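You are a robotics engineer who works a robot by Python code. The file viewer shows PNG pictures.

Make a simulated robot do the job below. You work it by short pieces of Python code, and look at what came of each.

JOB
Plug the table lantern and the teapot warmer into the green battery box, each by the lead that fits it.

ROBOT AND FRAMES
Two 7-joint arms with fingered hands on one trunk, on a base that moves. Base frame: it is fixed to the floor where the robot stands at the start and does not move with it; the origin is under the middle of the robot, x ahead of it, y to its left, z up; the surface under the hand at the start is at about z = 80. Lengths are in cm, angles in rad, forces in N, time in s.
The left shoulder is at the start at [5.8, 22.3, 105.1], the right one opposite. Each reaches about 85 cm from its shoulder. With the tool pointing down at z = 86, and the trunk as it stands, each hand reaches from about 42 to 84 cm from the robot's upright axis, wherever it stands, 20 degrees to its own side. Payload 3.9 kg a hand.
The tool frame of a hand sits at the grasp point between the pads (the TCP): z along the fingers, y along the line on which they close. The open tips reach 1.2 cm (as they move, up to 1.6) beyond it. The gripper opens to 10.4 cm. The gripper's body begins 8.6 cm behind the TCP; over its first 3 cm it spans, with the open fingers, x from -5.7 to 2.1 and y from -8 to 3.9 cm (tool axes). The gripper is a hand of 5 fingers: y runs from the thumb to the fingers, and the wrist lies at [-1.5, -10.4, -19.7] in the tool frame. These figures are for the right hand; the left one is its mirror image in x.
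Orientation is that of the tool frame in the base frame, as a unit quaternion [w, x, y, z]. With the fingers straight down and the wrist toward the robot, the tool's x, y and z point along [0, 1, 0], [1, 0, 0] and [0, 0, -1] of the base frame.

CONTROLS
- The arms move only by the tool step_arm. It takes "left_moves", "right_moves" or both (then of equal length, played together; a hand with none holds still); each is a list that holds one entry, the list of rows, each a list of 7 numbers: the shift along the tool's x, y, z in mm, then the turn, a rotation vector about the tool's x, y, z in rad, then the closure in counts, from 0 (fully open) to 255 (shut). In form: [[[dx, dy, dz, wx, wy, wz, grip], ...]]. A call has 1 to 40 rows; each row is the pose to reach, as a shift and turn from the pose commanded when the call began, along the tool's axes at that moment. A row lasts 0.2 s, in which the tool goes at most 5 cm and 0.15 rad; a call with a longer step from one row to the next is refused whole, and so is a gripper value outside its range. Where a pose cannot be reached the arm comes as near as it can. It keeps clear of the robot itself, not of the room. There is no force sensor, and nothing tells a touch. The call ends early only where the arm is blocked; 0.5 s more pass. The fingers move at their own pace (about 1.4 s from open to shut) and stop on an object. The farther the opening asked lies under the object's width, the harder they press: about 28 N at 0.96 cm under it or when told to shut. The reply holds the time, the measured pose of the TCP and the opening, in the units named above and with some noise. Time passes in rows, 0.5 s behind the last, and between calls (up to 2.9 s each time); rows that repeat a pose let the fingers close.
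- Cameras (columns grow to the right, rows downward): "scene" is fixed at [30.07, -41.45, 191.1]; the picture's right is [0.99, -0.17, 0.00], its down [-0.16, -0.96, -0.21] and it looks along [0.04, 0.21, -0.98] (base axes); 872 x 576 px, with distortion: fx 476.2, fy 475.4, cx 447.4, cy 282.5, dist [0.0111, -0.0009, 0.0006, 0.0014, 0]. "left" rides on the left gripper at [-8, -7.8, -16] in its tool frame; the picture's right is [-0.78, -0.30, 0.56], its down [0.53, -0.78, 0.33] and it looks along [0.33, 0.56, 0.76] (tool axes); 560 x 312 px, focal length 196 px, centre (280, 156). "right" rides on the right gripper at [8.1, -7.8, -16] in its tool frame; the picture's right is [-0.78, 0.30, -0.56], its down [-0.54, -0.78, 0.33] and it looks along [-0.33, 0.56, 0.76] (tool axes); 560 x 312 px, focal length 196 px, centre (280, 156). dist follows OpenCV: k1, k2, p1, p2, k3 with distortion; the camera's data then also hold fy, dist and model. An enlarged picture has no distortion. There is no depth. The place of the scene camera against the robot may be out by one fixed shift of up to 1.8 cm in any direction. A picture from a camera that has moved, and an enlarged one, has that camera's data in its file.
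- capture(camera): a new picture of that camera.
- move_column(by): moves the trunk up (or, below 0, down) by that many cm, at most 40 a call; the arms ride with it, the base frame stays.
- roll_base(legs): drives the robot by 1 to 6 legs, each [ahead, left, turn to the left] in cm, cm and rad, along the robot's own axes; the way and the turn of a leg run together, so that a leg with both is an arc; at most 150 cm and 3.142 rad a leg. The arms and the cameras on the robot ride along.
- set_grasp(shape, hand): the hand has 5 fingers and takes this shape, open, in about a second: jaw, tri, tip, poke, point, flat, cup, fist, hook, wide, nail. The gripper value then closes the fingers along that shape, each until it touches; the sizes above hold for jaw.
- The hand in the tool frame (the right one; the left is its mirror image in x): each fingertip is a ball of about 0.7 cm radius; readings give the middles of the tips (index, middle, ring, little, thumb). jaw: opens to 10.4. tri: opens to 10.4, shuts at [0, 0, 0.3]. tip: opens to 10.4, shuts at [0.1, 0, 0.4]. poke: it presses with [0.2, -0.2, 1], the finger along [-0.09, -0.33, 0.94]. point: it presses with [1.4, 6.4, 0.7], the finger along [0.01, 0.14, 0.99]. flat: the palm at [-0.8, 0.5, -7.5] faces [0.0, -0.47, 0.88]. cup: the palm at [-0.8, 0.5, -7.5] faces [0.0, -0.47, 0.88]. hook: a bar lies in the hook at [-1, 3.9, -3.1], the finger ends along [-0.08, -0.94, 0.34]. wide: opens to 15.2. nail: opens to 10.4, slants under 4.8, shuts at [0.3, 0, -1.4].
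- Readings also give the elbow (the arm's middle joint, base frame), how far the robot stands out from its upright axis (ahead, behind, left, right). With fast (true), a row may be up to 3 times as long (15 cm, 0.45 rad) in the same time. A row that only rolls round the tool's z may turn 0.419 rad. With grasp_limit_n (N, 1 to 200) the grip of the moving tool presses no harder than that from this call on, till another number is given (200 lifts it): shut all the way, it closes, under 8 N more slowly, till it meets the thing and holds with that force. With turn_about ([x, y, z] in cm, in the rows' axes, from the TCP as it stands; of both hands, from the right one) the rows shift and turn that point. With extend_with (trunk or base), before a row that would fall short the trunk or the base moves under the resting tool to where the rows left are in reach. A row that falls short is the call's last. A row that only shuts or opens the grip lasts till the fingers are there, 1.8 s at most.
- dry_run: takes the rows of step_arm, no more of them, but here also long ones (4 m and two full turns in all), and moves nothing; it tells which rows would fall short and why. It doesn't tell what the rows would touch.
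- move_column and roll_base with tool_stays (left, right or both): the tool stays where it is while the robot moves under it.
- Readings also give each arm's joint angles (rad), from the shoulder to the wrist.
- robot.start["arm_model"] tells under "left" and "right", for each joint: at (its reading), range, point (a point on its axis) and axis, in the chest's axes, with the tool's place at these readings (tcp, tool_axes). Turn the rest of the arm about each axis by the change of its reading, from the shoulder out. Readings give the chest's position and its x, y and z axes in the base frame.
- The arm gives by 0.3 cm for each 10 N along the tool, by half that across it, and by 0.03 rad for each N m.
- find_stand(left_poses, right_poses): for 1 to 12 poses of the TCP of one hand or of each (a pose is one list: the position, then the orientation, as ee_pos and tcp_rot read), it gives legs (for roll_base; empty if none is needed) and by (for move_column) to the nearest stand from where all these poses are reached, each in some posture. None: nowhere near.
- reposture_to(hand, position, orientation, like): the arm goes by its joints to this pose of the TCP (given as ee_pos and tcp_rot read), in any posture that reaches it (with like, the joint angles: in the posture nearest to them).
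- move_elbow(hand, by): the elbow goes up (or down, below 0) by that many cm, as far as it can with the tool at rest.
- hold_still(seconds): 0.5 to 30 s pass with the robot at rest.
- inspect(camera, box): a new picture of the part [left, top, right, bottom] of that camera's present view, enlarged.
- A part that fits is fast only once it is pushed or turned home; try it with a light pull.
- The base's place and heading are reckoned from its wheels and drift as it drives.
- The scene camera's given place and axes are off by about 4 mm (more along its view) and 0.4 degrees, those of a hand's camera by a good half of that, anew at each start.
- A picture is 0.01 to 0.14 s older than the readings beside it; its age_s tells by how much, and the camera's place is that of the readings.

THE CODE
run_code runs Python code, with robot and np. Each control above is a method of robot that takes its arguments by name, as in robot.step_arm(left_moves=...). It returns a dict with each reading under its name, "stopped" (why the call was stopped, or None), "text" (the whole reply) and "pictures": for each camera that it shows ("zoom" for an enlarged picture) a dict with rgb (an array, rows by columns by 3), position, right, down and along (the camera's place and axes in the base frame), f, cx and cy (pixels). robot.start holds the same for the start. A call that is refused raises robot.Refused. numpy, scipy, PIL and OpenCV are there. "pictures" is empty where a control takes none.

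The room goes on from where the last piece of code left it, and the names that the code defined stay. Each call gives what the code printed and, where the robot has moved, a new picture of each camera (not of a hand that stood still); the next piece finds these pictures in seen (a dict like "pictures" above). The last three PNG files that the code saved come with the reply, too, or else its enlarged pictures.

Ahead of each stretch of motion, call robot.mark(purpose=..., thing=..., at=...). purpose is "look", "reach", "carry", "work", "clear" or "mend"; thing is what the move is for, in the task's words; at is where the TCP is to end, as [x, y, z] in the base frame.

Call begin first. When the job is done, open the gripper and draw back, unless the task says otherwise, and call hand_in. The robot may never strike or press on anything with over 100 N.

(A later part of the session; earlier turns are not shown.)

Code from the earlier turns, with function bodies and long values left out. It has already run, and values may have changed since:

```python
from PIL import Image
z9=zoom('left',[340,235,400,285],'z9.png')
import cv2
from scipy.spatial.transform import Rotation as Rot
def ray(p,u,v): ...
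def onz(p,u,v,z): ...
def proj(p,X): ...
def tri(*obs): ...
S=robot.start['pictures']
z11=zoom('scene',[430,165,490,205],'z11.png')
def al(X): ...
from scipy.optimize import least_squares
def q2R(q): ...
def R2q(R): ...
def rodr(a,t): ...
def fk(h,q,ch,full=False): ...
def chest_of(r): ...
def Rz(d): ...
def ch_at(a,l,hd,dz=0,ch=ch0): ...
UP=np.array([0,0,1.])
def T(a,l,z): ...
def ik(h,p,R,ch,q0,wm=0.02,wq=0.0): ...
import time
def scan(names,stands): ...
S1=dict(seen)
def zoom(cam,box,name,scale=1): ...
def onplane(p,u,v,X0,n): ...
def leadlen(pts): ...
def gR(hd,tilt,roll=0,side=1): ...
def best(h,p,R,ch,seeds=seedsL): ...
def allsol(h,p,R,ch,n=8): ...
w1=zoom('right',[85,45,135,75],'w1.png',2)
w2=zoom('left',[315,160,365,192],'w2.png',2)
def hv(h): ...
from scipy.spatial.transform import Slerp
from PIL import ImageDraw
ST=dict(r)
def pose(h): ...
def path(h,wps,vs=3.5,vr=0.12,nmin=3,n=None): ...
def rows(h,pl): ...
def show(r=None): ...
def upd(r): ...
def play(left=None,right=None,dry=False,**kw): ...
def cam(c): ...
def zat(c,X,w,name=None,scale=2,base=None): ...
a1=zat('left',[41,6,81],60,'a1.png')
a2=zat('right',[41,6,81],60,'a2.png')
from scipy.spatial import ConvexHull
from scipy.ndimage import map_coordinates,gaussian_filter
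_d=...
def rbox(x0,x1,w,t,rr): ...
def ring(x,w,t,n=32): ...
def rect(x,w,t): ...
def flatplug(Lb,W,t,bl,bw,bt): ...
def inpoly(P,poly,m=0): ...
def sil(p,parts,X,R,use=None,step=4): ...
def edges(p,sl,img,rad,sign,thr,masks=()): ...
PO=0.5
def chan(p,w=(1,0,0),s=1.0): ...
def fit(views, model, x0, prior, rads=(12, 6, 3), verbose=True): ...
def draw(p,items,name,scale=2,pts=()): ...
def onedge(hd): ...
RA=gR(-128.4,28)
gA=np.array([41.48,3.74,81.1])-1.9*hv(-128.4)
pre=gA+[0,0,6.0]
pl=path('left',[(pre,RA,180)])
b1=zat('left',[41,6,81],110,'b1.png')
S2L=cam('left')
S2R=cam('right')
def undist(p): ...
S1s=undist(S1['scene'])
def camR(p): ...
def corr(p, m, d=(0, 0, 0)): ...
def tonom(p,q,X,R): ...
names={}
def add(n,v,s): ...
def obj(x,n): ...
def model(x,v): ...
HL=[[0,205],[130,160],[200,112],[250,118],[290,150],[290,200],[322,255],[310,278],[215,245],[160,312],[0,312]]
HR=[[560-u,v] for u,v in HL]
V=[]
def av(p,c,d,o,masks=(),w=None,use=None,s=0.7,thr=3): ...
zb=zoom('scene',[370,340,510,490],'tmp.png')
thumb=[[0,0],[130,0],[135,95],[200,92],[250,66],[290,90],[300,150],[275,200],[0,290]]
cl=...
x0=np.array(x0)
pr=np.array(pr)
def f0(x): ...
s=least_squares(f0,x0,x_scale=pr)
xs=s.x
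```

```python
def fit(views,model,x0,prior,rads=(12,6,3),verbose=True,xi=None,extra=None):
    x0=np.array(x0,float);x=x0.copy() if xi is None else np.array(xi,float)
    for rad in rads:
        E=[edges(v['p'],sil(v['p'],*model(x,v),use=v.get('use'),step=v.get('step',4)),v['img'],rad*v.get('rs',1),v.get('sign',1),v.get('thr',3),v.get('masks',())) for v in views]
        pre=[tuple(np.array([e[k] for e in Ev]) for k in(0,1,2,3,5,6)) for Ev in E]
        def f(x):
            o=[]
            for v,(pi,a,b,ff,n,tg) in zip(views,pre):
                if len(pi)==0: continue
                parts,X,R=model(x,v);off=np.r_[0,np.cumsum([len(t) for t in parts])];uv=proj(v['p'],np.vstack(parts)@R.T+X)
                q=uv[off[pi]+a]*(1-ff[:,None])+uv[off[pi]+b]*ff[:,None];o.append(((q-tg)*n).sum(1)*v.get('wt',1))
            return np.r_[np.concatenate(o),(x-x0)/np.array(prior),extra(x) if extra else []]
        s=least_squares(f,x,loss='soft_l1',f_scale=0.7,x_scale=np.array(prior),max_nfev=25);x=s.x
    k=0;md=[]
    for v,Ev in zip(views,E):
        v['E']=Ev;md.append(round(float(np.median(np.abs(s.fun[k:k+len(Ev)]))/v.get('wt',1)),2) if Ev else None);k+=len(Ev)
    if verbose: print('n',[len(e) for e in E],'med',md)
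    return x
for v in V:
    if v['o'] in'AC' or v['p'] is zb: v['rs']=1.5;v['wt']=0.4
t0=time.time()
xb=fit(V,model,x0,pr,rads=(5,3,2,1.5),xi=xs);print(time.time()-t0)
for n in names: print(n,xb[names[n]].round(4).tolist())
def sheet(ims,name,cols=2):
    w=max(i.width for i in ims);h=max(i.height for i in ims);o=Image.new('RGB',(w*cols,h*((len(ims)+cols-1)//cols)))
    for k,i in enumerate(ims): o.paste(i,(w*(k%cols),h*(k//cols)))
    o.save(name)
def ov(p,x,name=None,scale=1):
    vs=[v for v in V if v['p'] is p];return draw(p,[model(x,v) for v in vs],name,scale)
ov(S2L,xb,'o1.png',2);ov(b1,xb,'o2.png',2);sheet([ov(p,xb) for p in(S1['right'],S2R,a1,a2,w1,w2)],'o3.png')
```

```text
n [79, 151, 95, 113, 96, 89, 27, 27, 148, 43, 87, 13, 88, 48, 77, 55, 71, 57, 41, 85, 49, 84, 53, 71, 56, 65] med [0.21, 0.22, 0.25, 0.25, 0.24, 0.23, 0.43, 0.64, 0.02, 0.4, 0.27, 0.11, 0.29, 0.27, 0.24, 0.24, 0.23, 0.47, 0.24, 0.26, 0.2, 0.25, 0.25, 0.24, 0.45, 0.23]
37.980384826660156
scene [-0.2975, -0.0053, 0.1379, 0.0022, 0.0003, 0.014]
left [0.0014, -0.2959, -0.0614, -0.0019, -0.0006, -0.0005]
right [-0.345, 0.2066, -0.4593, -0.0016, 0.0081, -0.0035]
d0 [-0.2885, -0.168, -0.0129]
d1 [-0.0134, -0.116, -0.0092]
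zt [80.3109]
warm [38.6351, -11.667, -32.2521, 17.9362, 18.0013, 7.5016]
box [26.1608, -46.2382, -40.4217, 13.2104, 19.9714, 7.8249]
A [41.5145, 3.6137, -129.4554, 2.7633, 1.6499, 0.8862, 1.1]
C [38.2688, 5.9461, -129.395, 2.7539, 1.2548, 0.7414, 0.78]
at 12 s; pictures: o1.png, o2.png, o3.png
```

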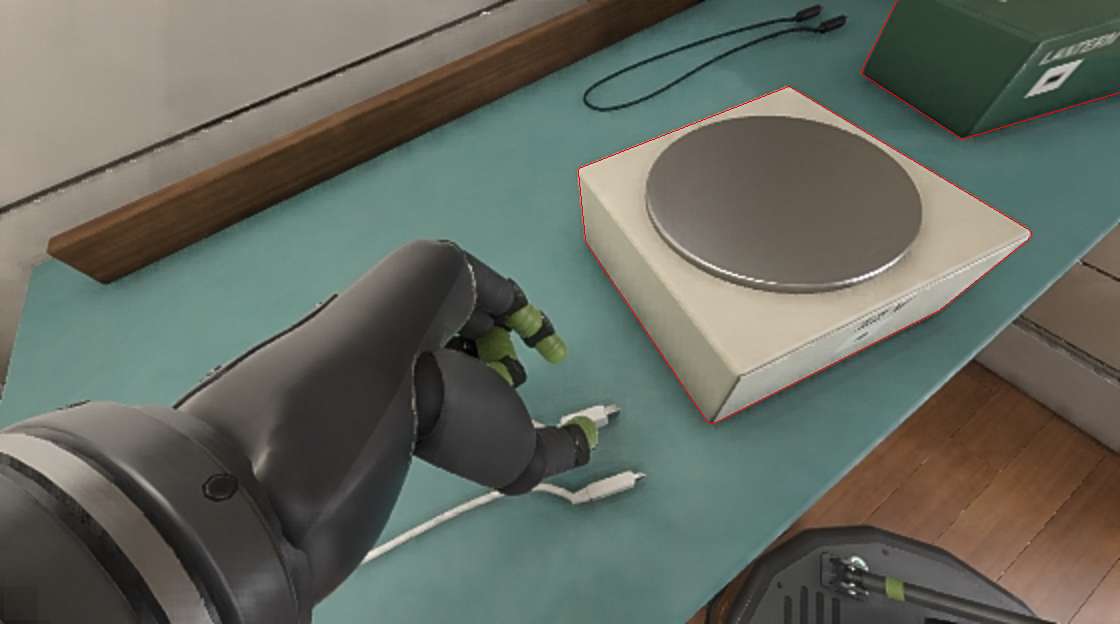

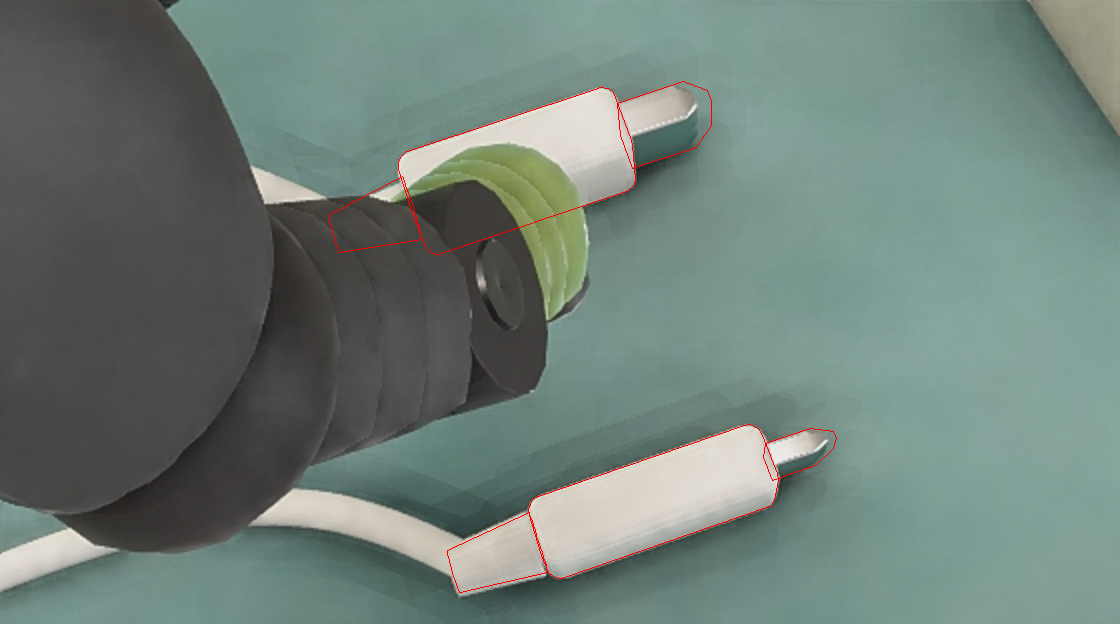

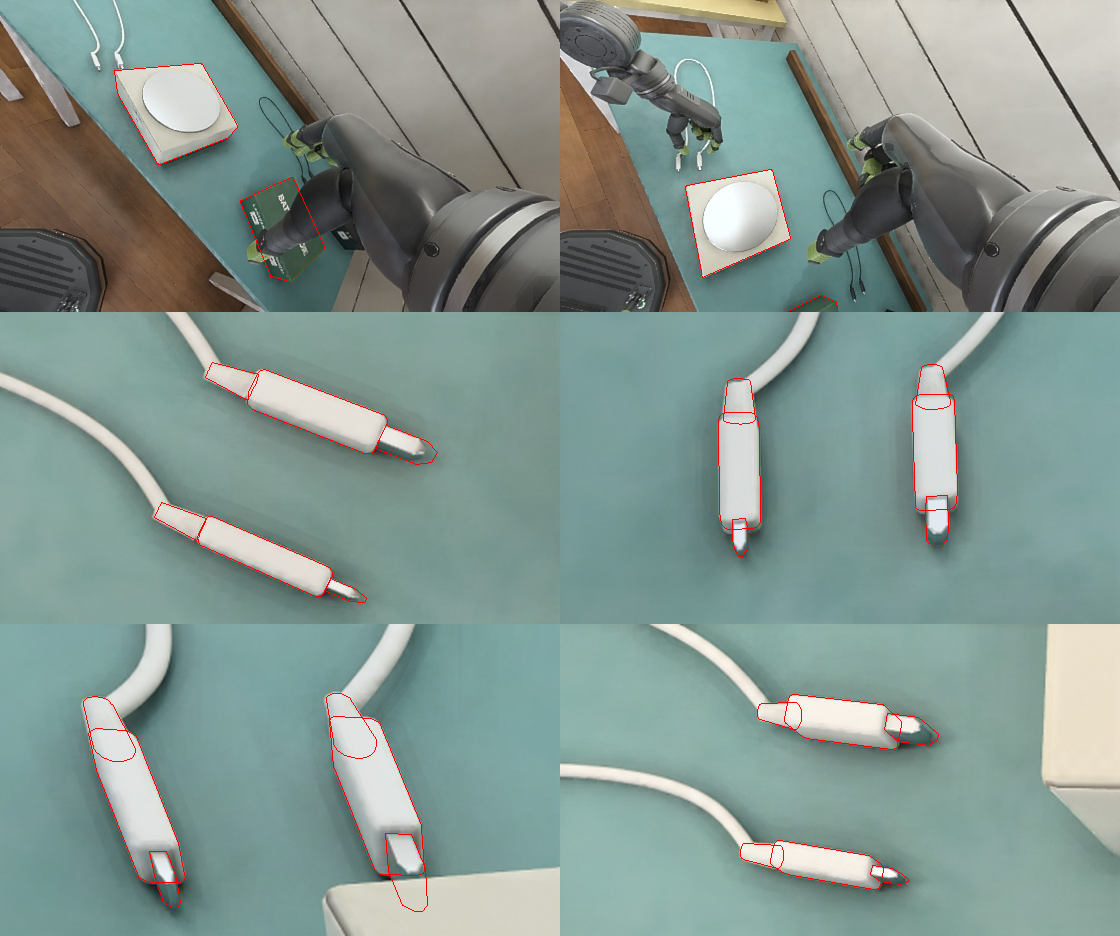

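```python
_s=np.array([[np.cos(a)*np.cos(b),np.sin(a)*np.cos(b),np.sin(b)] for a in np.linspace(0,2*np.pi,24,endpoint=False) for b in np.linspace(-1.5,1.5,13)])
def tips(h,rad=0.7):
    p,R=pose(h);return [([_s*rad],p+R@np.array(ST[h+'_fingertips'][k]),np.eye(3)) for k in(0,4)]
p,R=pose('left')
f1=zat('left',p,120);draw(f1,tips('left'),'o1.png')
f2=zat('right',p-[0,0,2],50);draw(corr(f2,xb[names['right']]),tips('left'),'o2.png')
draw(corr(f1,xb[names['left']]),tips('left'),'o3.png')
```

```text
at 12 s; pictures: tmp.png, o2.png, o3.png
```

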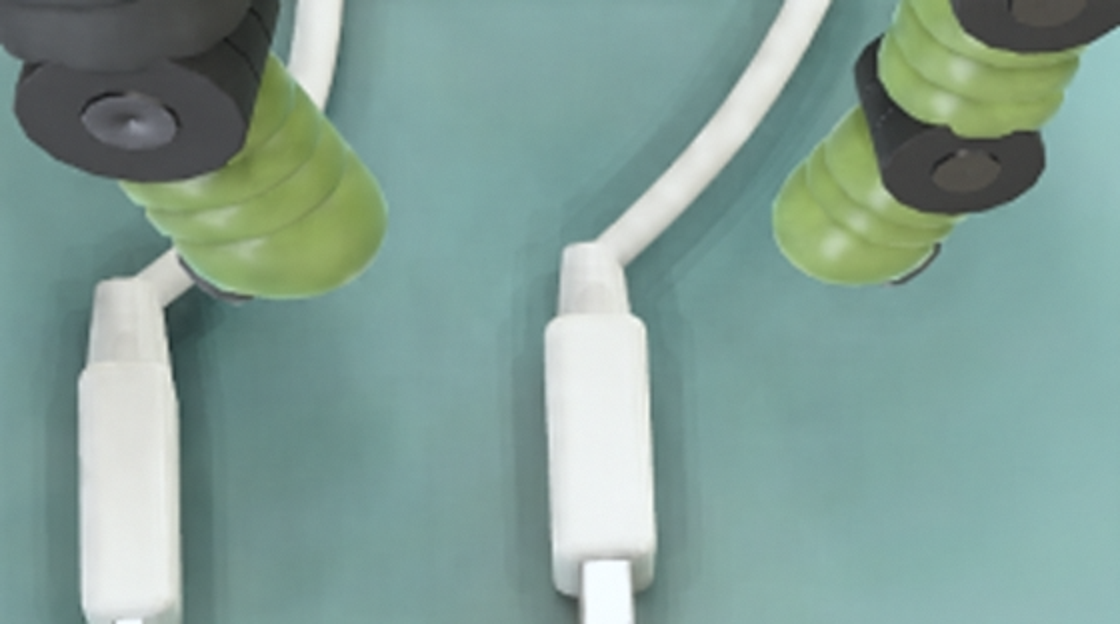

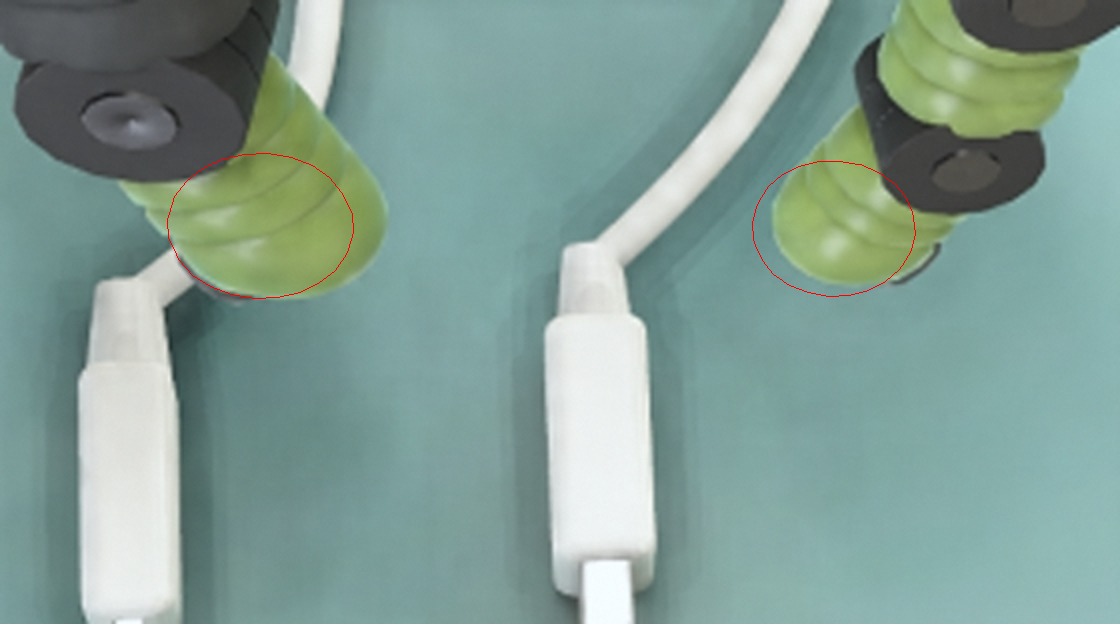

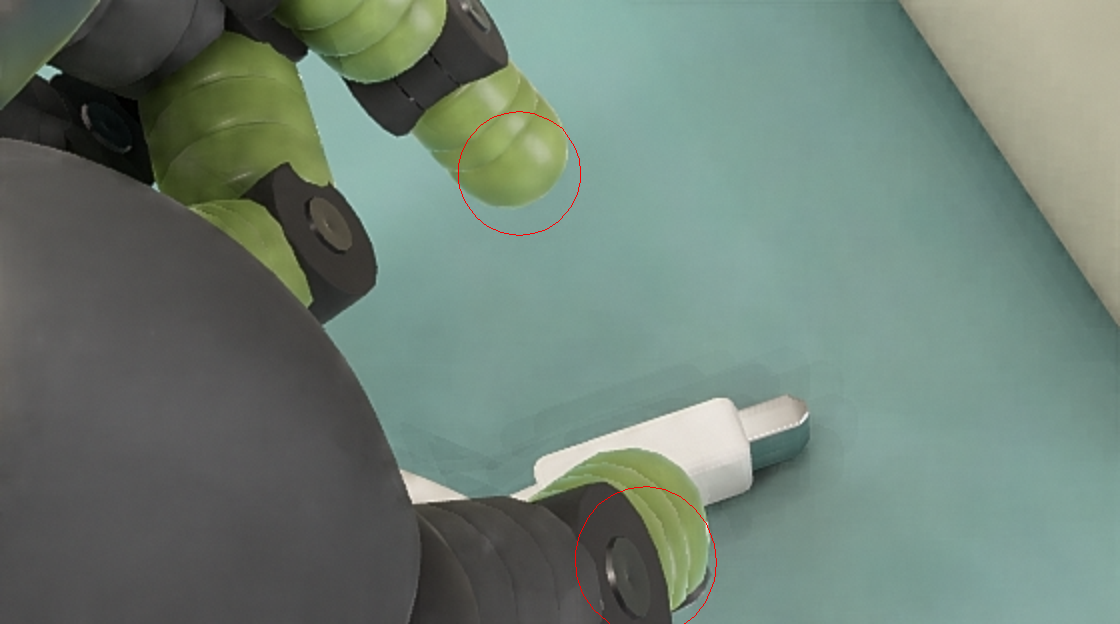

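```python
def rob(r,f=0.7): return np.sign(r)*np.sqrt(2*f*f*(np.sqrt(1+(r/f)**2)-1))
def fit(views,model,x0,prior,rads=(12,6,3),verbose=True,xi=None,extra=None,W=0.5):
    x0=np.array(x0,float);x=x0.copy() if xi is None else np.array(xi,float)
    for rad in rads:
        E=[edges(v['p'],sil(v['p'],*model(x,v),use=v.get('use'),step=v.get('step',4)),v['img'],rad*v.get('rs',1),v.get('sign',1),v.get('thr',3),v.get('masks',())) for v in views]
        pre=[tuple(np.array([e[k] for e in Ev]) for k in(0,1,2,3,5,6)) for Ev in E]
        def f(x,raw=False):
            o=[]
            for v,(pi,a,b,ff,n,tg) in zip(views,pre):
                if len(pi)==0: o.append(np.zeros(0));continue
                parts,X,R=model(x,v);off=np.r_[0,np.cumsum([len(t) for t in parts])];uv=proj(v['p'],np.vstack(parts)@R.T+X)
                q=uv[off[pi]+a]*(1-ff[:,None])+uv[off[pi]+b]*ff[:,None];e=((q-tg)*n).sum(1);o.append(e if raw else rob(e)*v.get('wt',1)*W)
            if raw: return o
            return np.r_[np.concatenate(o),(x-x0)/np.array(prior),extra(x) if extra else []]
        s=least_squares(f,x,x_scale=np.array(prior),max_nfev=20);x=s.x
    for v,Ev in zip(views,E): v['E']=Ev
    try: fit.sd=np.sqrt(np.diag(np.linalg.inv(s.jac.T@s.jac)))
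    except: pass
    if verbose: print('n',[len(e) for e in E],'med',[round(float(np.median(np.abs(e))),2) if len(e) else None for e in f(x,True)])
    return x
TP=[t[1] for t in tips('left')]
FT=[(f1,'left',TP[0],(256,76),2.),(f1,'left',TP[1],(313,265),3.),(f2,'right',TP[0],(422.5,113),3.),(f2,'right',TP[1],(137.5,105.5),4.)]
def ex(x): return np.concatenate([(proj(corr(p,x[names[c]]),X)-uv)/s for p,c,X,uv,s in FT])
pr[names['left']]=[.15]*3+[.0025]*3;pr[names['right']]=[.15]*3+[.0025]*3;pr[names['scene']]=[.6,.6,.7,.005,.005,.005]
xb=fit(V,model,x0,pr,rads=(2.5,1.5),xi=xb,extra=ex)
print(ex(xb))
for n in names: print(n,xb[names[n]].round(4).tolist(),fit.sd[names[n]].round(3).tolist())
```

```text
n [79, 209, 91, 100, 95, 89, 28, 28, 148, 39, 87, 13, 88, 47, 78, 54, 64, 58, 41, 85, 49, 86, 54, 66, 56, 65] med [0.15, 0.16, 0.35, 0.31, 0.2, 0.26, 0.36, 0.47, 0.16, 0.34, 0.14, 0.12, 0.26, 0.36, 0.2, 0.27, 0.61, 0.55, 0.15, 0.16, 0.13, 0.17, 0.55, 0.55, 0.41, 0.21]
[-0.22  0.03  1.7   1.26  0.66 -0.72  0.02  1.01]
scene [-0.2204, -0.0594, 0.0395, 0.001, 0.0002, 0.0046] [0.378, 0.382, 0.315, 0.003, 0.003, 0.002]
left [0.1554, 0.0022, 0.0332, 0.0004, -0.0036, -0.0008] [0.046, 0.051, 0.08, 0.002, 0.002, 0.001]
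right [-0.2135, 0.2668, -0.0986, -0.0021, 0.0001, -0.0031] [0.093, 0.093, 0.088, 0.002, 0.002, 0.002]
d0 [-0.2256, -0.2902, -0.0074] [0.053, 0.062, 0.002]
d1 [0.0137, -0.2256, -0.0043] [0.062, 0.064, 0.002]
zt [80.0751] [0.098]
warm [38.5773, -11.6178, -32.096, 18.0197, 18.027, 7.4602] [0.045, 0.055, 0.177, 0.057, 0.058, 0.076]
box [26.2243, -46.2379, -39.8573, 13.1559, 20.0407, 7.7874] [0.103, 0.168, 0.258, 0.186, 0.121, 0.328]
A [41.3897, 3.6892, -129.1437, 2.774, 1.6403, 0.8931, 1.1] [0.04, 0.043, 0.432, 0.053, 0.057, 0.015, 0.2]
C [38.1305, 6.0077, -129.0519, 2.7698, 1.2843, 0.7384, 0.78] [0.039, 0.045, 0.388, 0.065, 0.067, 0.014, 0.2]
at 12 s; pictures: none, as the robot has not moved
```

```python
CAL={c:xb[names[c]].copy() for c in('scene','left','right')}
PC=np.array([0.02,0,0.34])
RA=gR(-129.1,28)
gA=np.array([41.39,3.69,81.05])-1.8*hv(-129.1)
tA=gA-RA@PC
robot.mark(purpose='reach',thing='white lead, wide plug',at=list(tA))
r=play(left=path('left',[(tA,RA,195)],vs=1.8))
p,R=pose('left')
f1=zat('left',p,110,'o1.png');f2=zat('right',p,45,'o2.png')
```

```text
left rows 6 err [ 0.09 -0.02  0.04] [-0.25  0.14  0.34]
["left joints allow a turn about the tool's z of: [0.873, -2.094]"]
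clock 13.9; stopped None; 
left [42.7, 5.18, 81.4] [0.106, 0.874, 0.419, -0.22] open 2.54 idx [-0.05, 2.05, 0.39] th [-0.06, -2.17, 0.31] 
   q [1.077, 0.173, -1.234, 1.201, 1.482, -0.923, -0.002] elbow [ 1.58 41.12 99.32]
right [39.96, -14.62, 121.33] [-0.002, 0.611, 0.792, 0.001] open 10.4 idx [-0.03, 5.81, 0.22] th [0.05, -5.97, 0.22] 
   q [0.054, 2.217, 0.492, 1.962, 1.972, -1.164, 0.667] elbow [ 23.94 -34.31 136.17]
at 14 s; pictures: scene, left, o1.png, o2.png
```

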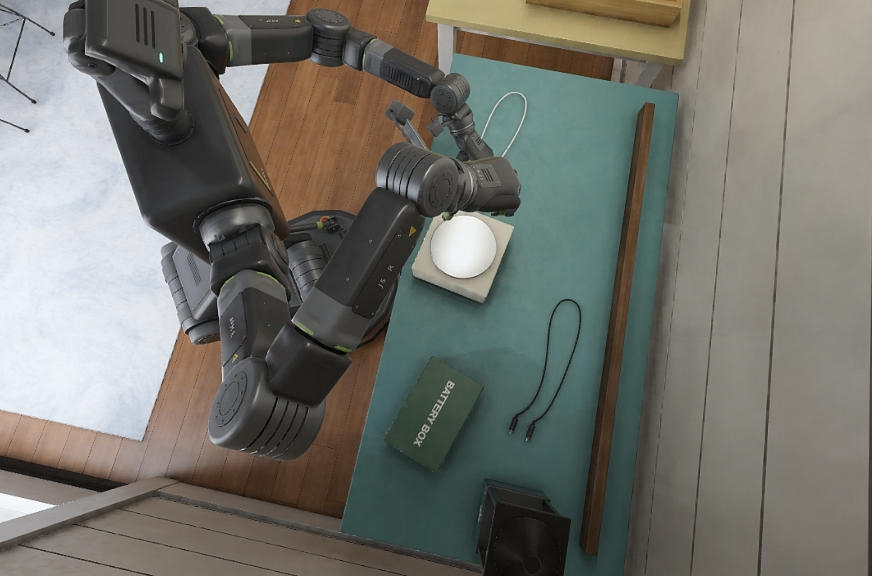

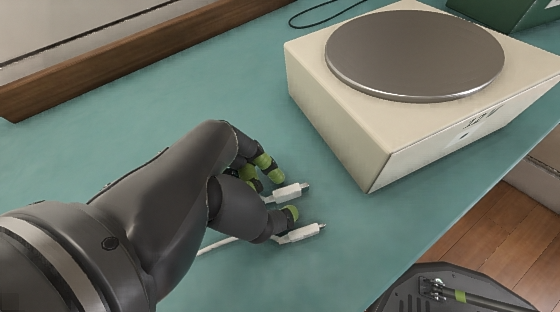

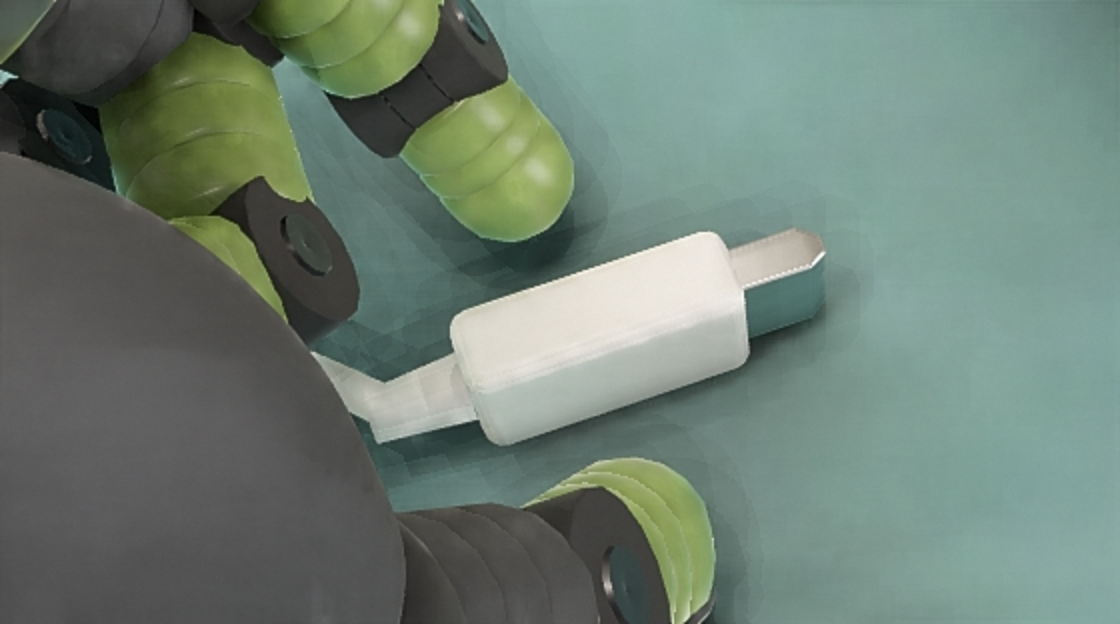

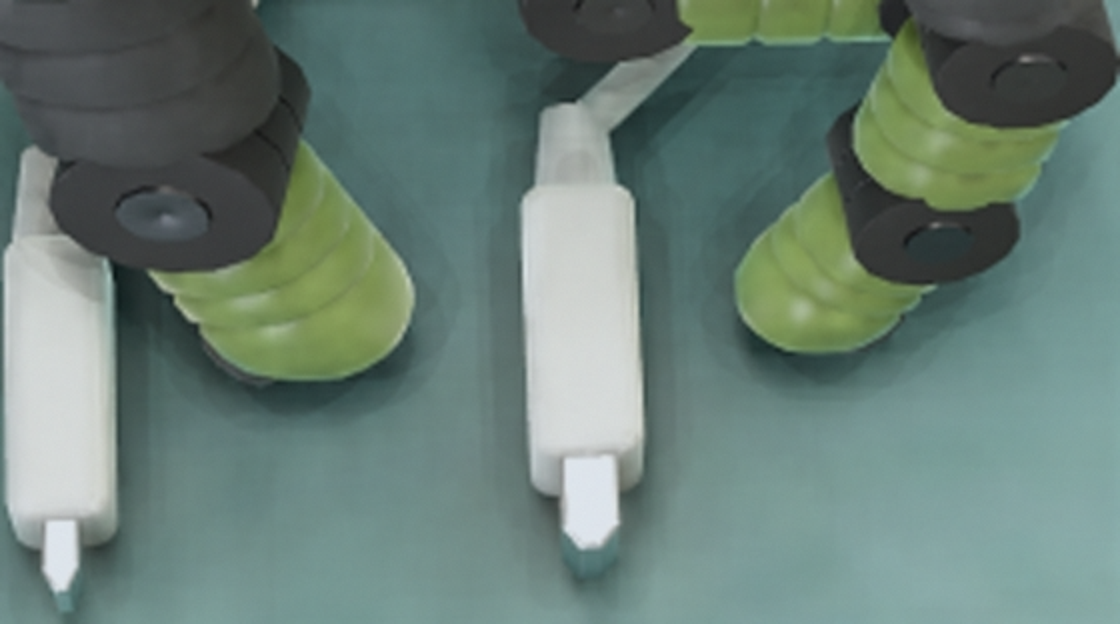

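```python
G0=(f1,f2)
p,R=pose('left')
robot.mark(purpose='reach',thing='white lead, wide plug',at=list(p))
r=play(left=[(p,R,255)],grasp_limit_n=20)
f1=zat('left',p,110,'o1.png');f2=zat('right',p,45,'o2.png')
```

```text
left rows 1 err [-0.02  0.01 -0.01] [ 0.01 -0.03 -0.05]
["left joints allow a turn about the tool's z of: [0.873, -2.094]"]
clock 15.7; stopped None; 
left [42.68, 5.19, 81.39] [0.106, 0.875, 0.419, -0.22] open 0.37 idx [-0.15, 0.83, 0.46] th [0.02, -0.76, 0.35] 
   q [1.077, 0.175, -1.234, 1.201, 1.482, -0.923, 0.0] elbow [ 1.58 41.12 99.32]
right [39.96, -14.63, 121.33] [-0.002, 0.611, 0.792, 0.001] open 10.4 idx [-0.03, 5.81, 0.22] th [0.05, -5.97, 0.22] 
   q [0.054, 2.217, 0.492, 1.962, 1.972, -1.164, 0.667] elbow [ 23.94 -34.31 136.17]
at 16 s; pictures: scene, left, o1.png, o2.png
```

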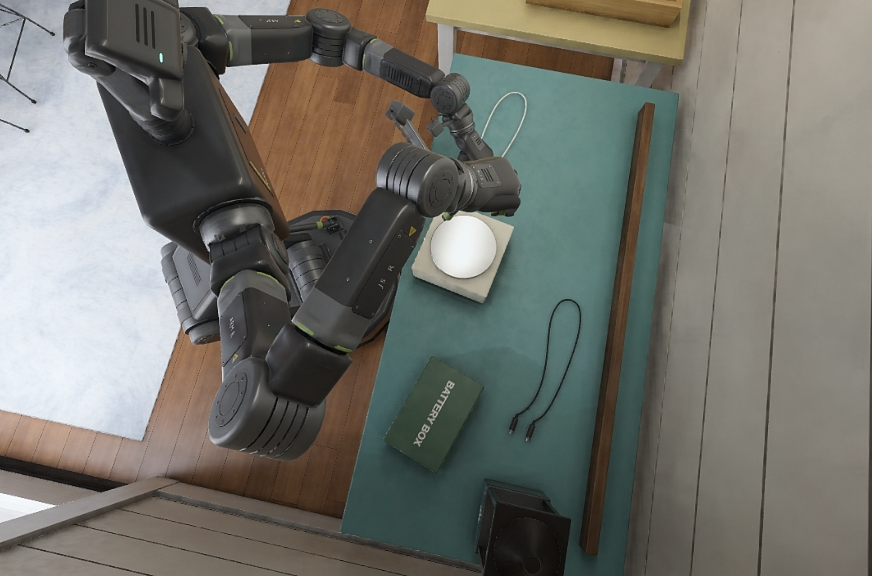

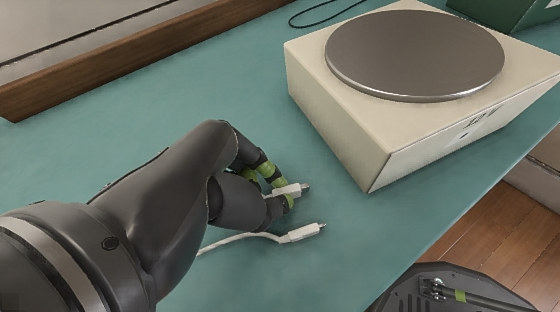

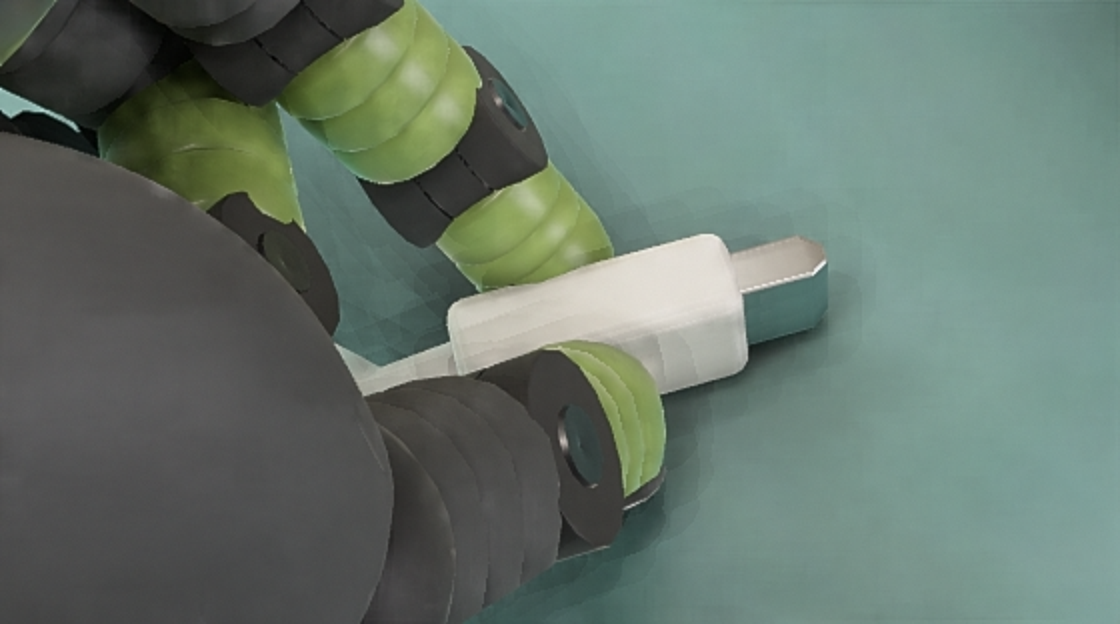

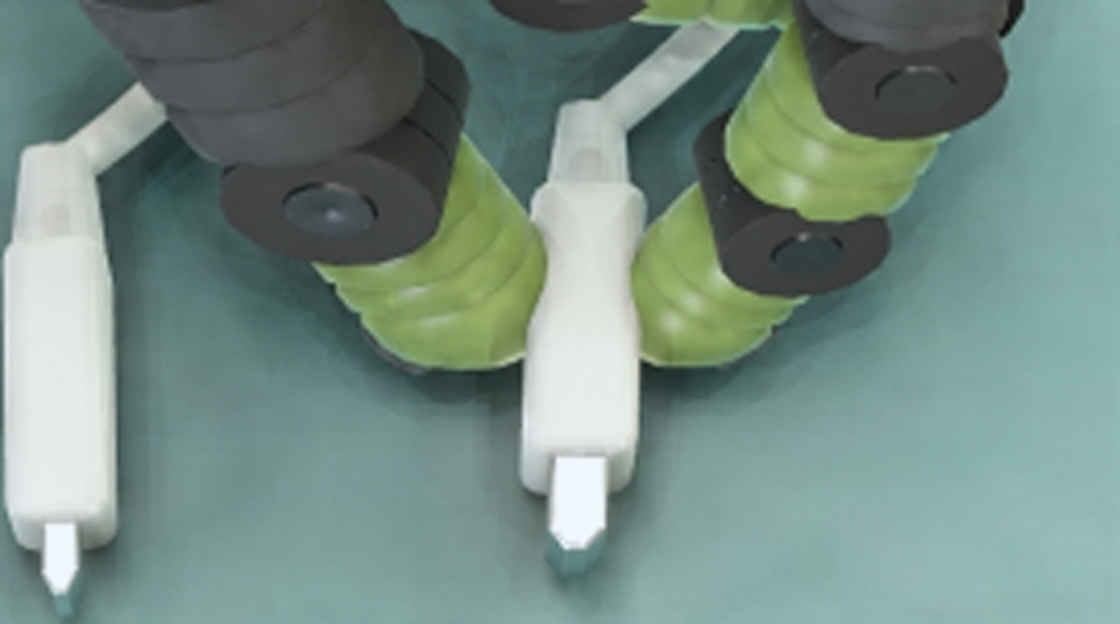

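```python
def pad(a,b,lead=0):
    b=[b[0]]*0+b;n=max(len(a),len(b));return a+[a[-1]]*(n-len(a)),b+[b[-1]]*(n-len(b))
pL,RL=pose('left')
plL=path('left',[(pL+[0,1,4],RL),(np.array([41,31,94.]),RL)],vs=3)
RC=gR(-129.1,28,0,-1)
gC=np.array([38.13,6.01,81.0])-1.8*hv(-129.1)
tC=gC-RC@PC
pR,RR=pose('right')
mid=Slerp([0,1],Rot.from_matrix([RR,RC]))(0.8).as_matrix()
plR=path('right',[(tC+[0,-3,19],mid,150),(tC+[0,0,6],RC,190)],vr=0.13)
plL,plR=pad(plL,plR)
print(len(plR));play(left=plL,right=plR,dry=True)
ch=chest_of(ST);q=ST['right_joint angles']
for p_,R_,g in plR[::2]+[(tC,RC,0)]:
    q,e,P,mg=ik('right',p_,R_,ch,q,wq=0.02);print(q,round(e,2),P[3],P[5])
```

```text
20
right hand would fall short: row 15, 16, 17, 18, 19, 20 (row 15: joint 1, 2 at its end (1 is at the shoulder); short by 2.3 cm and 0.122 rad; the last pose is in reach with the trunk moved by -10.0 cm; with extend_with the robot looks for a place from which the rows are in reach)
left fingertips at the last pose, as now bent (base frame): [[41.5, 30.2, 93.7], [42.8, 33.8, 98.2], [43.6, 35.4, 98.2], [44.3, 36.5, 98.2], [40.3, 31.4, 93.7]]
right fingertips at the last pose, as now bent (base frame): [[34.7, 11.2, 87.2], [41.4, 9.7, 91.1], [42.8, 10.9, 91.1], [43.7, 11.8, 91.2], [43.9, 3.7, 87.3]]
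[-0.02  2.16  0.59  1.95  1.94 -1.21  0.66] 0.01 [ 11.05 -41.   134.77] [ 30.55 -18.68 141.1 ]
[-0.19  2.15  0.74  1.89  2.04 -1.21  0.46] 0.01 [ 13.89 -40.33 133.95] [ 32.77 -17.64 140.83]
[-0.38  2.17  0.88  1.82  2.16 -1.19  0.23] 0.01 [ 17.11 -39.07 133.06] [ 35.79 -16.05 139.34]
[-0.57  2.21  0.98  1.76  2.27 -1.19 -0.01] 0.02 [ 20.44 -37.27 131.96] [ 39.15 -13.91 136.75]
[-0.76  2.28  1.06  1.68  2.38 -1.2  -0.26] 0.02 [ 23.83 -34.8  130.58] [ 42.61 -11.16 133.21]
[-0.93  2.37  1.11  1.58  2.47 -1.25 -0.52] 0.02 [ 27.14 -31.56 128.82] [ 45.96  -7.81 128.92]
[-1.08  2.49  1.14  1.45  2.54 -1.33 -0.77] 0.03 [ 30.13 -27.51 126.53] [ 48.98  -3.9  124.07]
[-1.13  2.55  1.07  1.44  2.61 -1.32 -1.03] 3.4 [ 31.13 -25.8  125.43] [ 49.32  -2.28 119.54]
[-1.13  2.55  0.95  1.53  2.65 -1.19 -1.27] 9.13 [ 31.17 -25.9  125.21] [ 47.62  -2.55 115.09]
[-1.13  2.55  0.84  1.62  2.64 -1.06 -1.49] 15.03 [ 31.19 -26.01 125.02] [ 45.58  -3.26 111.1 ]
[-1.13  2.55  0.71  1.7   2.66 -0.87 -1.61] 19.13 [ 31.2  -26.17 124.82] [ 43.65  -5.   107.06]
at 16 s; pictures: scene
```

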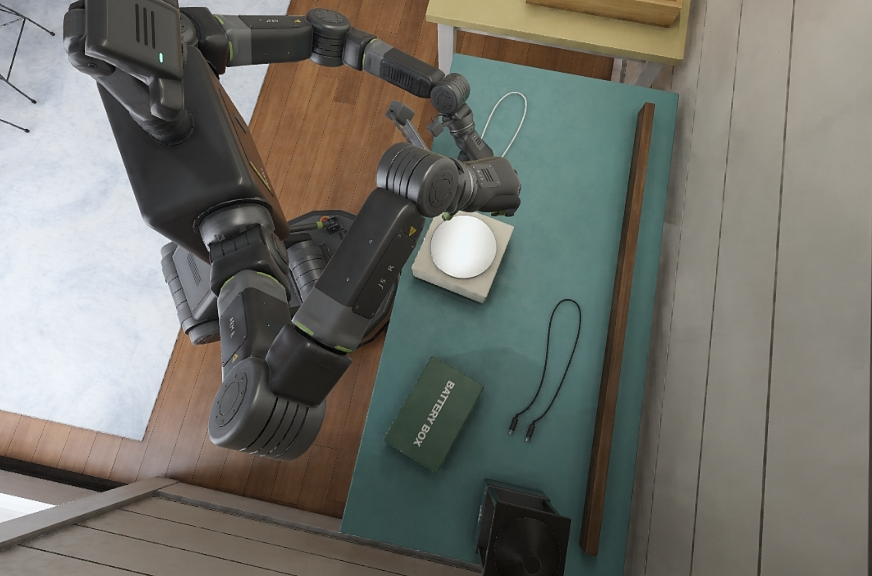

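```python
ch=chest_of(ST)
for tilt in(28,22,16):
  RC=gR(-129.1,tilt,0,-1);tC=gC-RC@PC
  for dz in(0,7):
    q,e,P,mg=ik('right',tC+[0,0,dz],RC,ch,[1.5,0.3,-1.6,0.8,2.2,-1.55,-1.4]);print(tilt,dz,q,round(e,2),P[3],P[5],round(mg,2),np.linalg.norm(P[5]-P[1]))
print(np.linalg.norm(P[3]-P[1]),np.linalg.norm(P[5]-P[3]))
```

```text
28 0 [ 1.32  0.12 -1.55  0.63  2.02 -1.82 -1.51] 0.03 [ 32.04 -10.01 105.95] [54.14  9.15 98.01] 0.19 61.18346434666117
28 7 [ 1.45  0.2  -1.6   0.81  2.16 -1.84 -1.38] 0.02 [ 33.42 -12.38 110.04] [ 54.15   9.15 105.  ] 0.17 59.543566034475774
22 0 [ 1.32  0.23 -1.53  0.83  2.02 -1.71 -1.49] 0.01 [ 32.58 -13.53 106.09] [52.99  7.73 99.03] 0.3 59.316879756997224
22 7 [ 1.45  0.29 -1.56  0.96  2.13 -1.74 -1.38] 0.01 [ 33.64 -15.23 110.15] [ 52.99   7.73 106.03] 0.26 57.74173517792448
16 0 [ 1.3   0.32 -1.49  0.98  1.99 -1.62 -1.48] 0.01 [ 32.63 -16.47 105.91] [51.78  6.23 99.86] 0.39 57.42840025616594
16 7 [ 1.43  0.37 -1.52  1.09  2.09 -1.66 -1.38] 0.01 [ 33.58 -17.8  109.95] [ 51.78   6.23 106.86] 0.35 55.90303343645174
32.82484831665663 30.307276402998717
at 16 s; pictures: none, as the robot has not moved
```

```python
RC=gR(-129.1,26,0,-1);tC=gC-RC@PC
qe,e,P,mg=ik('right',tC+[0,0,9],RC,ch,[1.5,0.3,-1.6,0.8,2.2,-1.55,-1.4]);q0=np.array(ST['right_joint angles'])
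for t in np.linspace(0,1,9):
    p_,R_,P,_=fk('right',q0+(qe-q0)*t,ch,True);print(round(t,2),p_,'elbow',P[3],'wrist',P[5],'cam',p_+R_@[8.1,-7.8,-16])
plL=path('left',[(pL+[0,1,4],RL),(np.array([41,31,94.]),RL)],vs=3)
robot.mark(purpose='carry',thing='white lead, wide plug',at=[41,31,94])
r=play(left=plL)
f1=zat('left',pose('left')[0],110,'o1.png');f2=zat('right',[41,10,81],110,'o2.png')
```

```text
0.0 [ 39.64 -14.47 121.56] elbow [  9.47 -40.44 136.19] wrist [ 29.89 -18.63 141.26] cam [ 30.02  -8.67 137.57]
0.12 [ 41.3  -23.83 118.43] elbow [  8.49 -45.26 129.  ] wrist [ 33.31 -30.51 138.22] cam [ 33.36 -20.14 135.91]
0.25 [ 42.01 -28.31 111.41] elbow [  9.67 -47.41 121.01] wrist [ 37.03 -38.61 130.63] cam [ 35.86 -28.07 129.97]
0.38 [ 42.58 -27.04 103.2 ] elbow [ 12.99 -46.71 113.55] wrist [ 41.79 -40.73 120.87] cam [ 38.43 -30.71 121.95]
0.5 [ 42.84 -21.1   96.21] elbow [ 17.91 -43.31 107.83] wrist [ 47.16 -36.48 111.86] cam [ 41.09 -28.13 114.38]
0.62 [ 42.36 -12.73  91.63] elbow [ 23.51 -37.63 104.7 ] wrist [ 51.94 -27.17 105.78] cam [ 43.34 -21.77 108.94]
0.75 [41.1  -4.29 89.42] elbow [ 28.68 -30.32 104.47] wrist [ 54.86 -15.09 103.37] cam [ 44.73 -13.61 106.23]
0.88 [39.78  2.61 89.05] elbow [ 32.36 -22.1  106.9 ] wrist [ 55.39  -2.59 104.19] cam [ 45.28  -5.26 106.08]
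1.0 [39.37  7.54 90.3 ] elbow [ 33.74 -13.72 111.28] wrist [ 53.77   8.69 107.37] cam [ 45.24   2.4  108.23]
left rows 13 err [-0.05 -0.03 -0.06] [-0.01  0.03  0.05]
["left joints allow a turn about the tool's z of: [1.047, -2.793]"]
clock 19.3; stopped None; 
left [40.95, 30.97, 93.94] [0.106, 0.874, 0.419, -0.22] open 0.36 idx [-0.15, 0.83, 0.46] th [-0.1, -0.83, 0.35] 
   q [1.204, 0.642, -0.984, 1.278, 1.815, -1.33, -0.288] elbow [ -9.34  51.31 105.75]
right [40.02, -14.56, 121.47] [-0.002, 0.611, 0.792, 0.001] open 10.4 idx [-0.03, 5.81, 0.22] th [0.05, -5.97, 0.22] 
   q [0.054, 2.215, 0.49, 1.962, 1.972, -1.166, 0.665] elbow [ 23.32 -34.38 135.86]
at 19 s; pictures: scene, left, o1.png, o2.png
```

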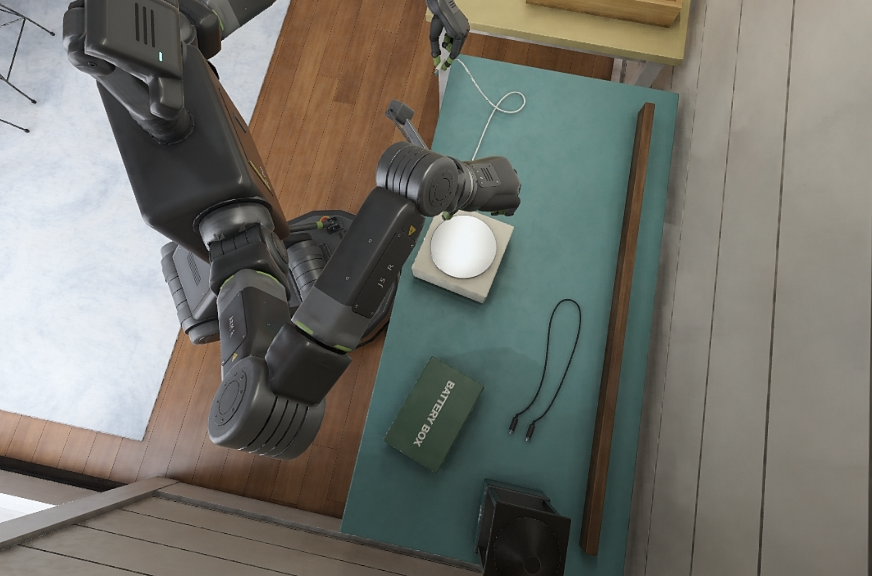

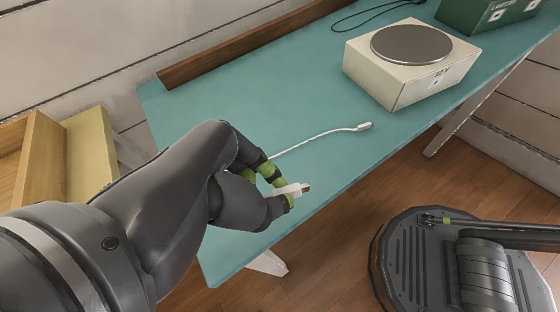

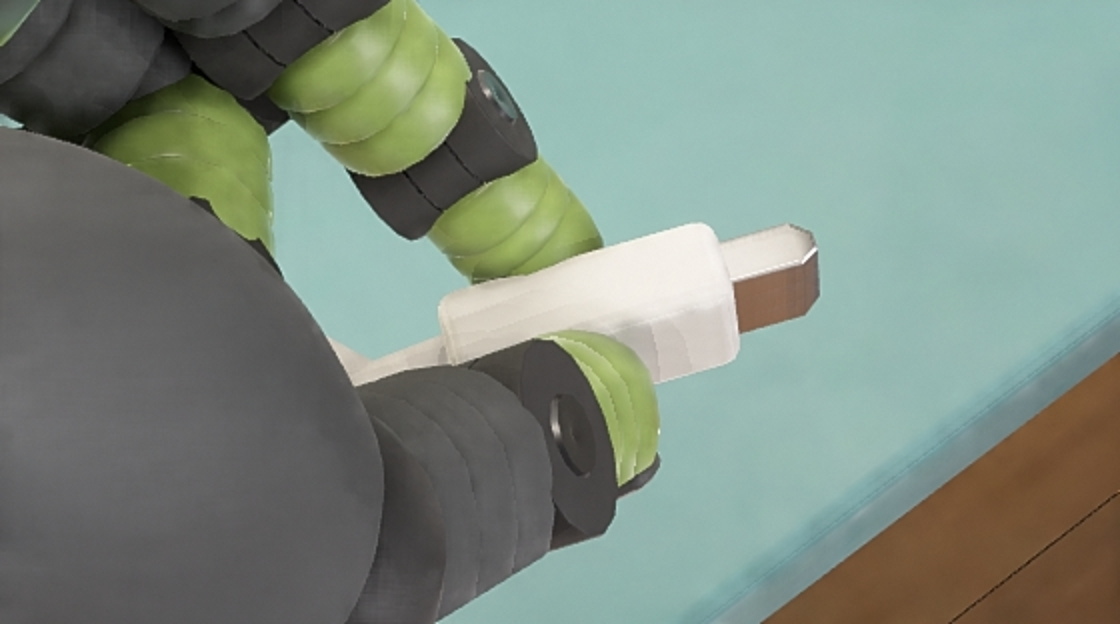

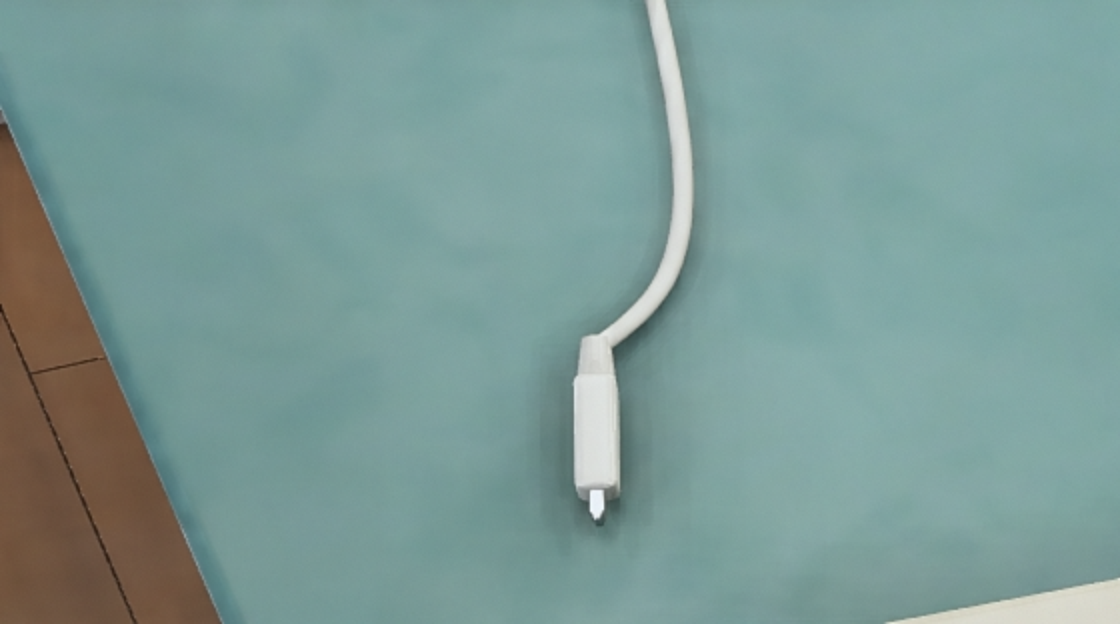

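```python
ch=chest_of(ST);q0=np.array(ST['right_joint angles'])
qe,e,P,mg=ik('right',tC+[0,0,15],RC,ch,[1.5,0.3,-1.6,0.8,2.2,-1.55,-1.4]);print(qe,e)
print([fk('right',q0+(qe-q0)*t,ch)[0].round(1).tolist() for t in np.linspace(0,1,9)])
robot.mark(purpose='reach',thing='white lead, thin plug',at=list(tC))
r=upd(robot.reposture_to(hand='right',position=[float(v) for v in tC+[0,0,15]],orientation=[float(v) for v in R2q(RC)],like=[float(v) for v in qe]));show(r)
c0=zat('right',gC,90,'o2.png');C0=cam('right')
pl=path('right',[(tC+[0,0,4],RC,195)],vs=2.5);play(right=pl,dry=True)
```

```text
[ 1.59  0.27 -1.6   0.94  2.27 -1.86 -1.28] 0.017548897048407824
[[39.8, -14.6, 121.4], [41.0, -23.6, 118.6], [41.5, -27.6, 112.3], [42.1, -26.1, 105.1], [42.5, -20.2, 99.2], [42.3, -12.0, 95.7], [41.2, -3.9, 94.3], [40.0, 2.8, 94.6], [39.4, 7.5, 96.3]]
clock 24.4; stopped None; 
left [40.92, 31.01, 93.91] [0.106, 0.874, 0.419, -0.22] open 0.36 idx [-0.15, 0.83, 0.46] th [-0.1, -0.83, 0.35] 
   q [1.21, 0.649, -1.004, 1.286, 1.826, -1.316, -0.288] elbow [ -9.49  51.41 105.96]
right [39.43, 7.63, 96.3] [-0.204, -0.419, 0.879, -0.098] open 10.4 idx [-0.03, 5.81, 0.22] th [0.05, -5.97, 0.22] 
   q [1.588, 0.274, -1.587, 0.96, 2.262, -1.864, -1.267] elbow [ 37.35  -1.4  114.9 ]
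every row is in reach
right fingertips at the last pose, as now bent (base frame): [[34.8, 11.1, 85.1], [41.4, 9.5, 89.1], [42.8, 10.6, 89.2], [43.7, 11.6, 89.3], [43.9, 3.6, 85.1]]
at 24 s; pictures: scene, right, o2.png
```

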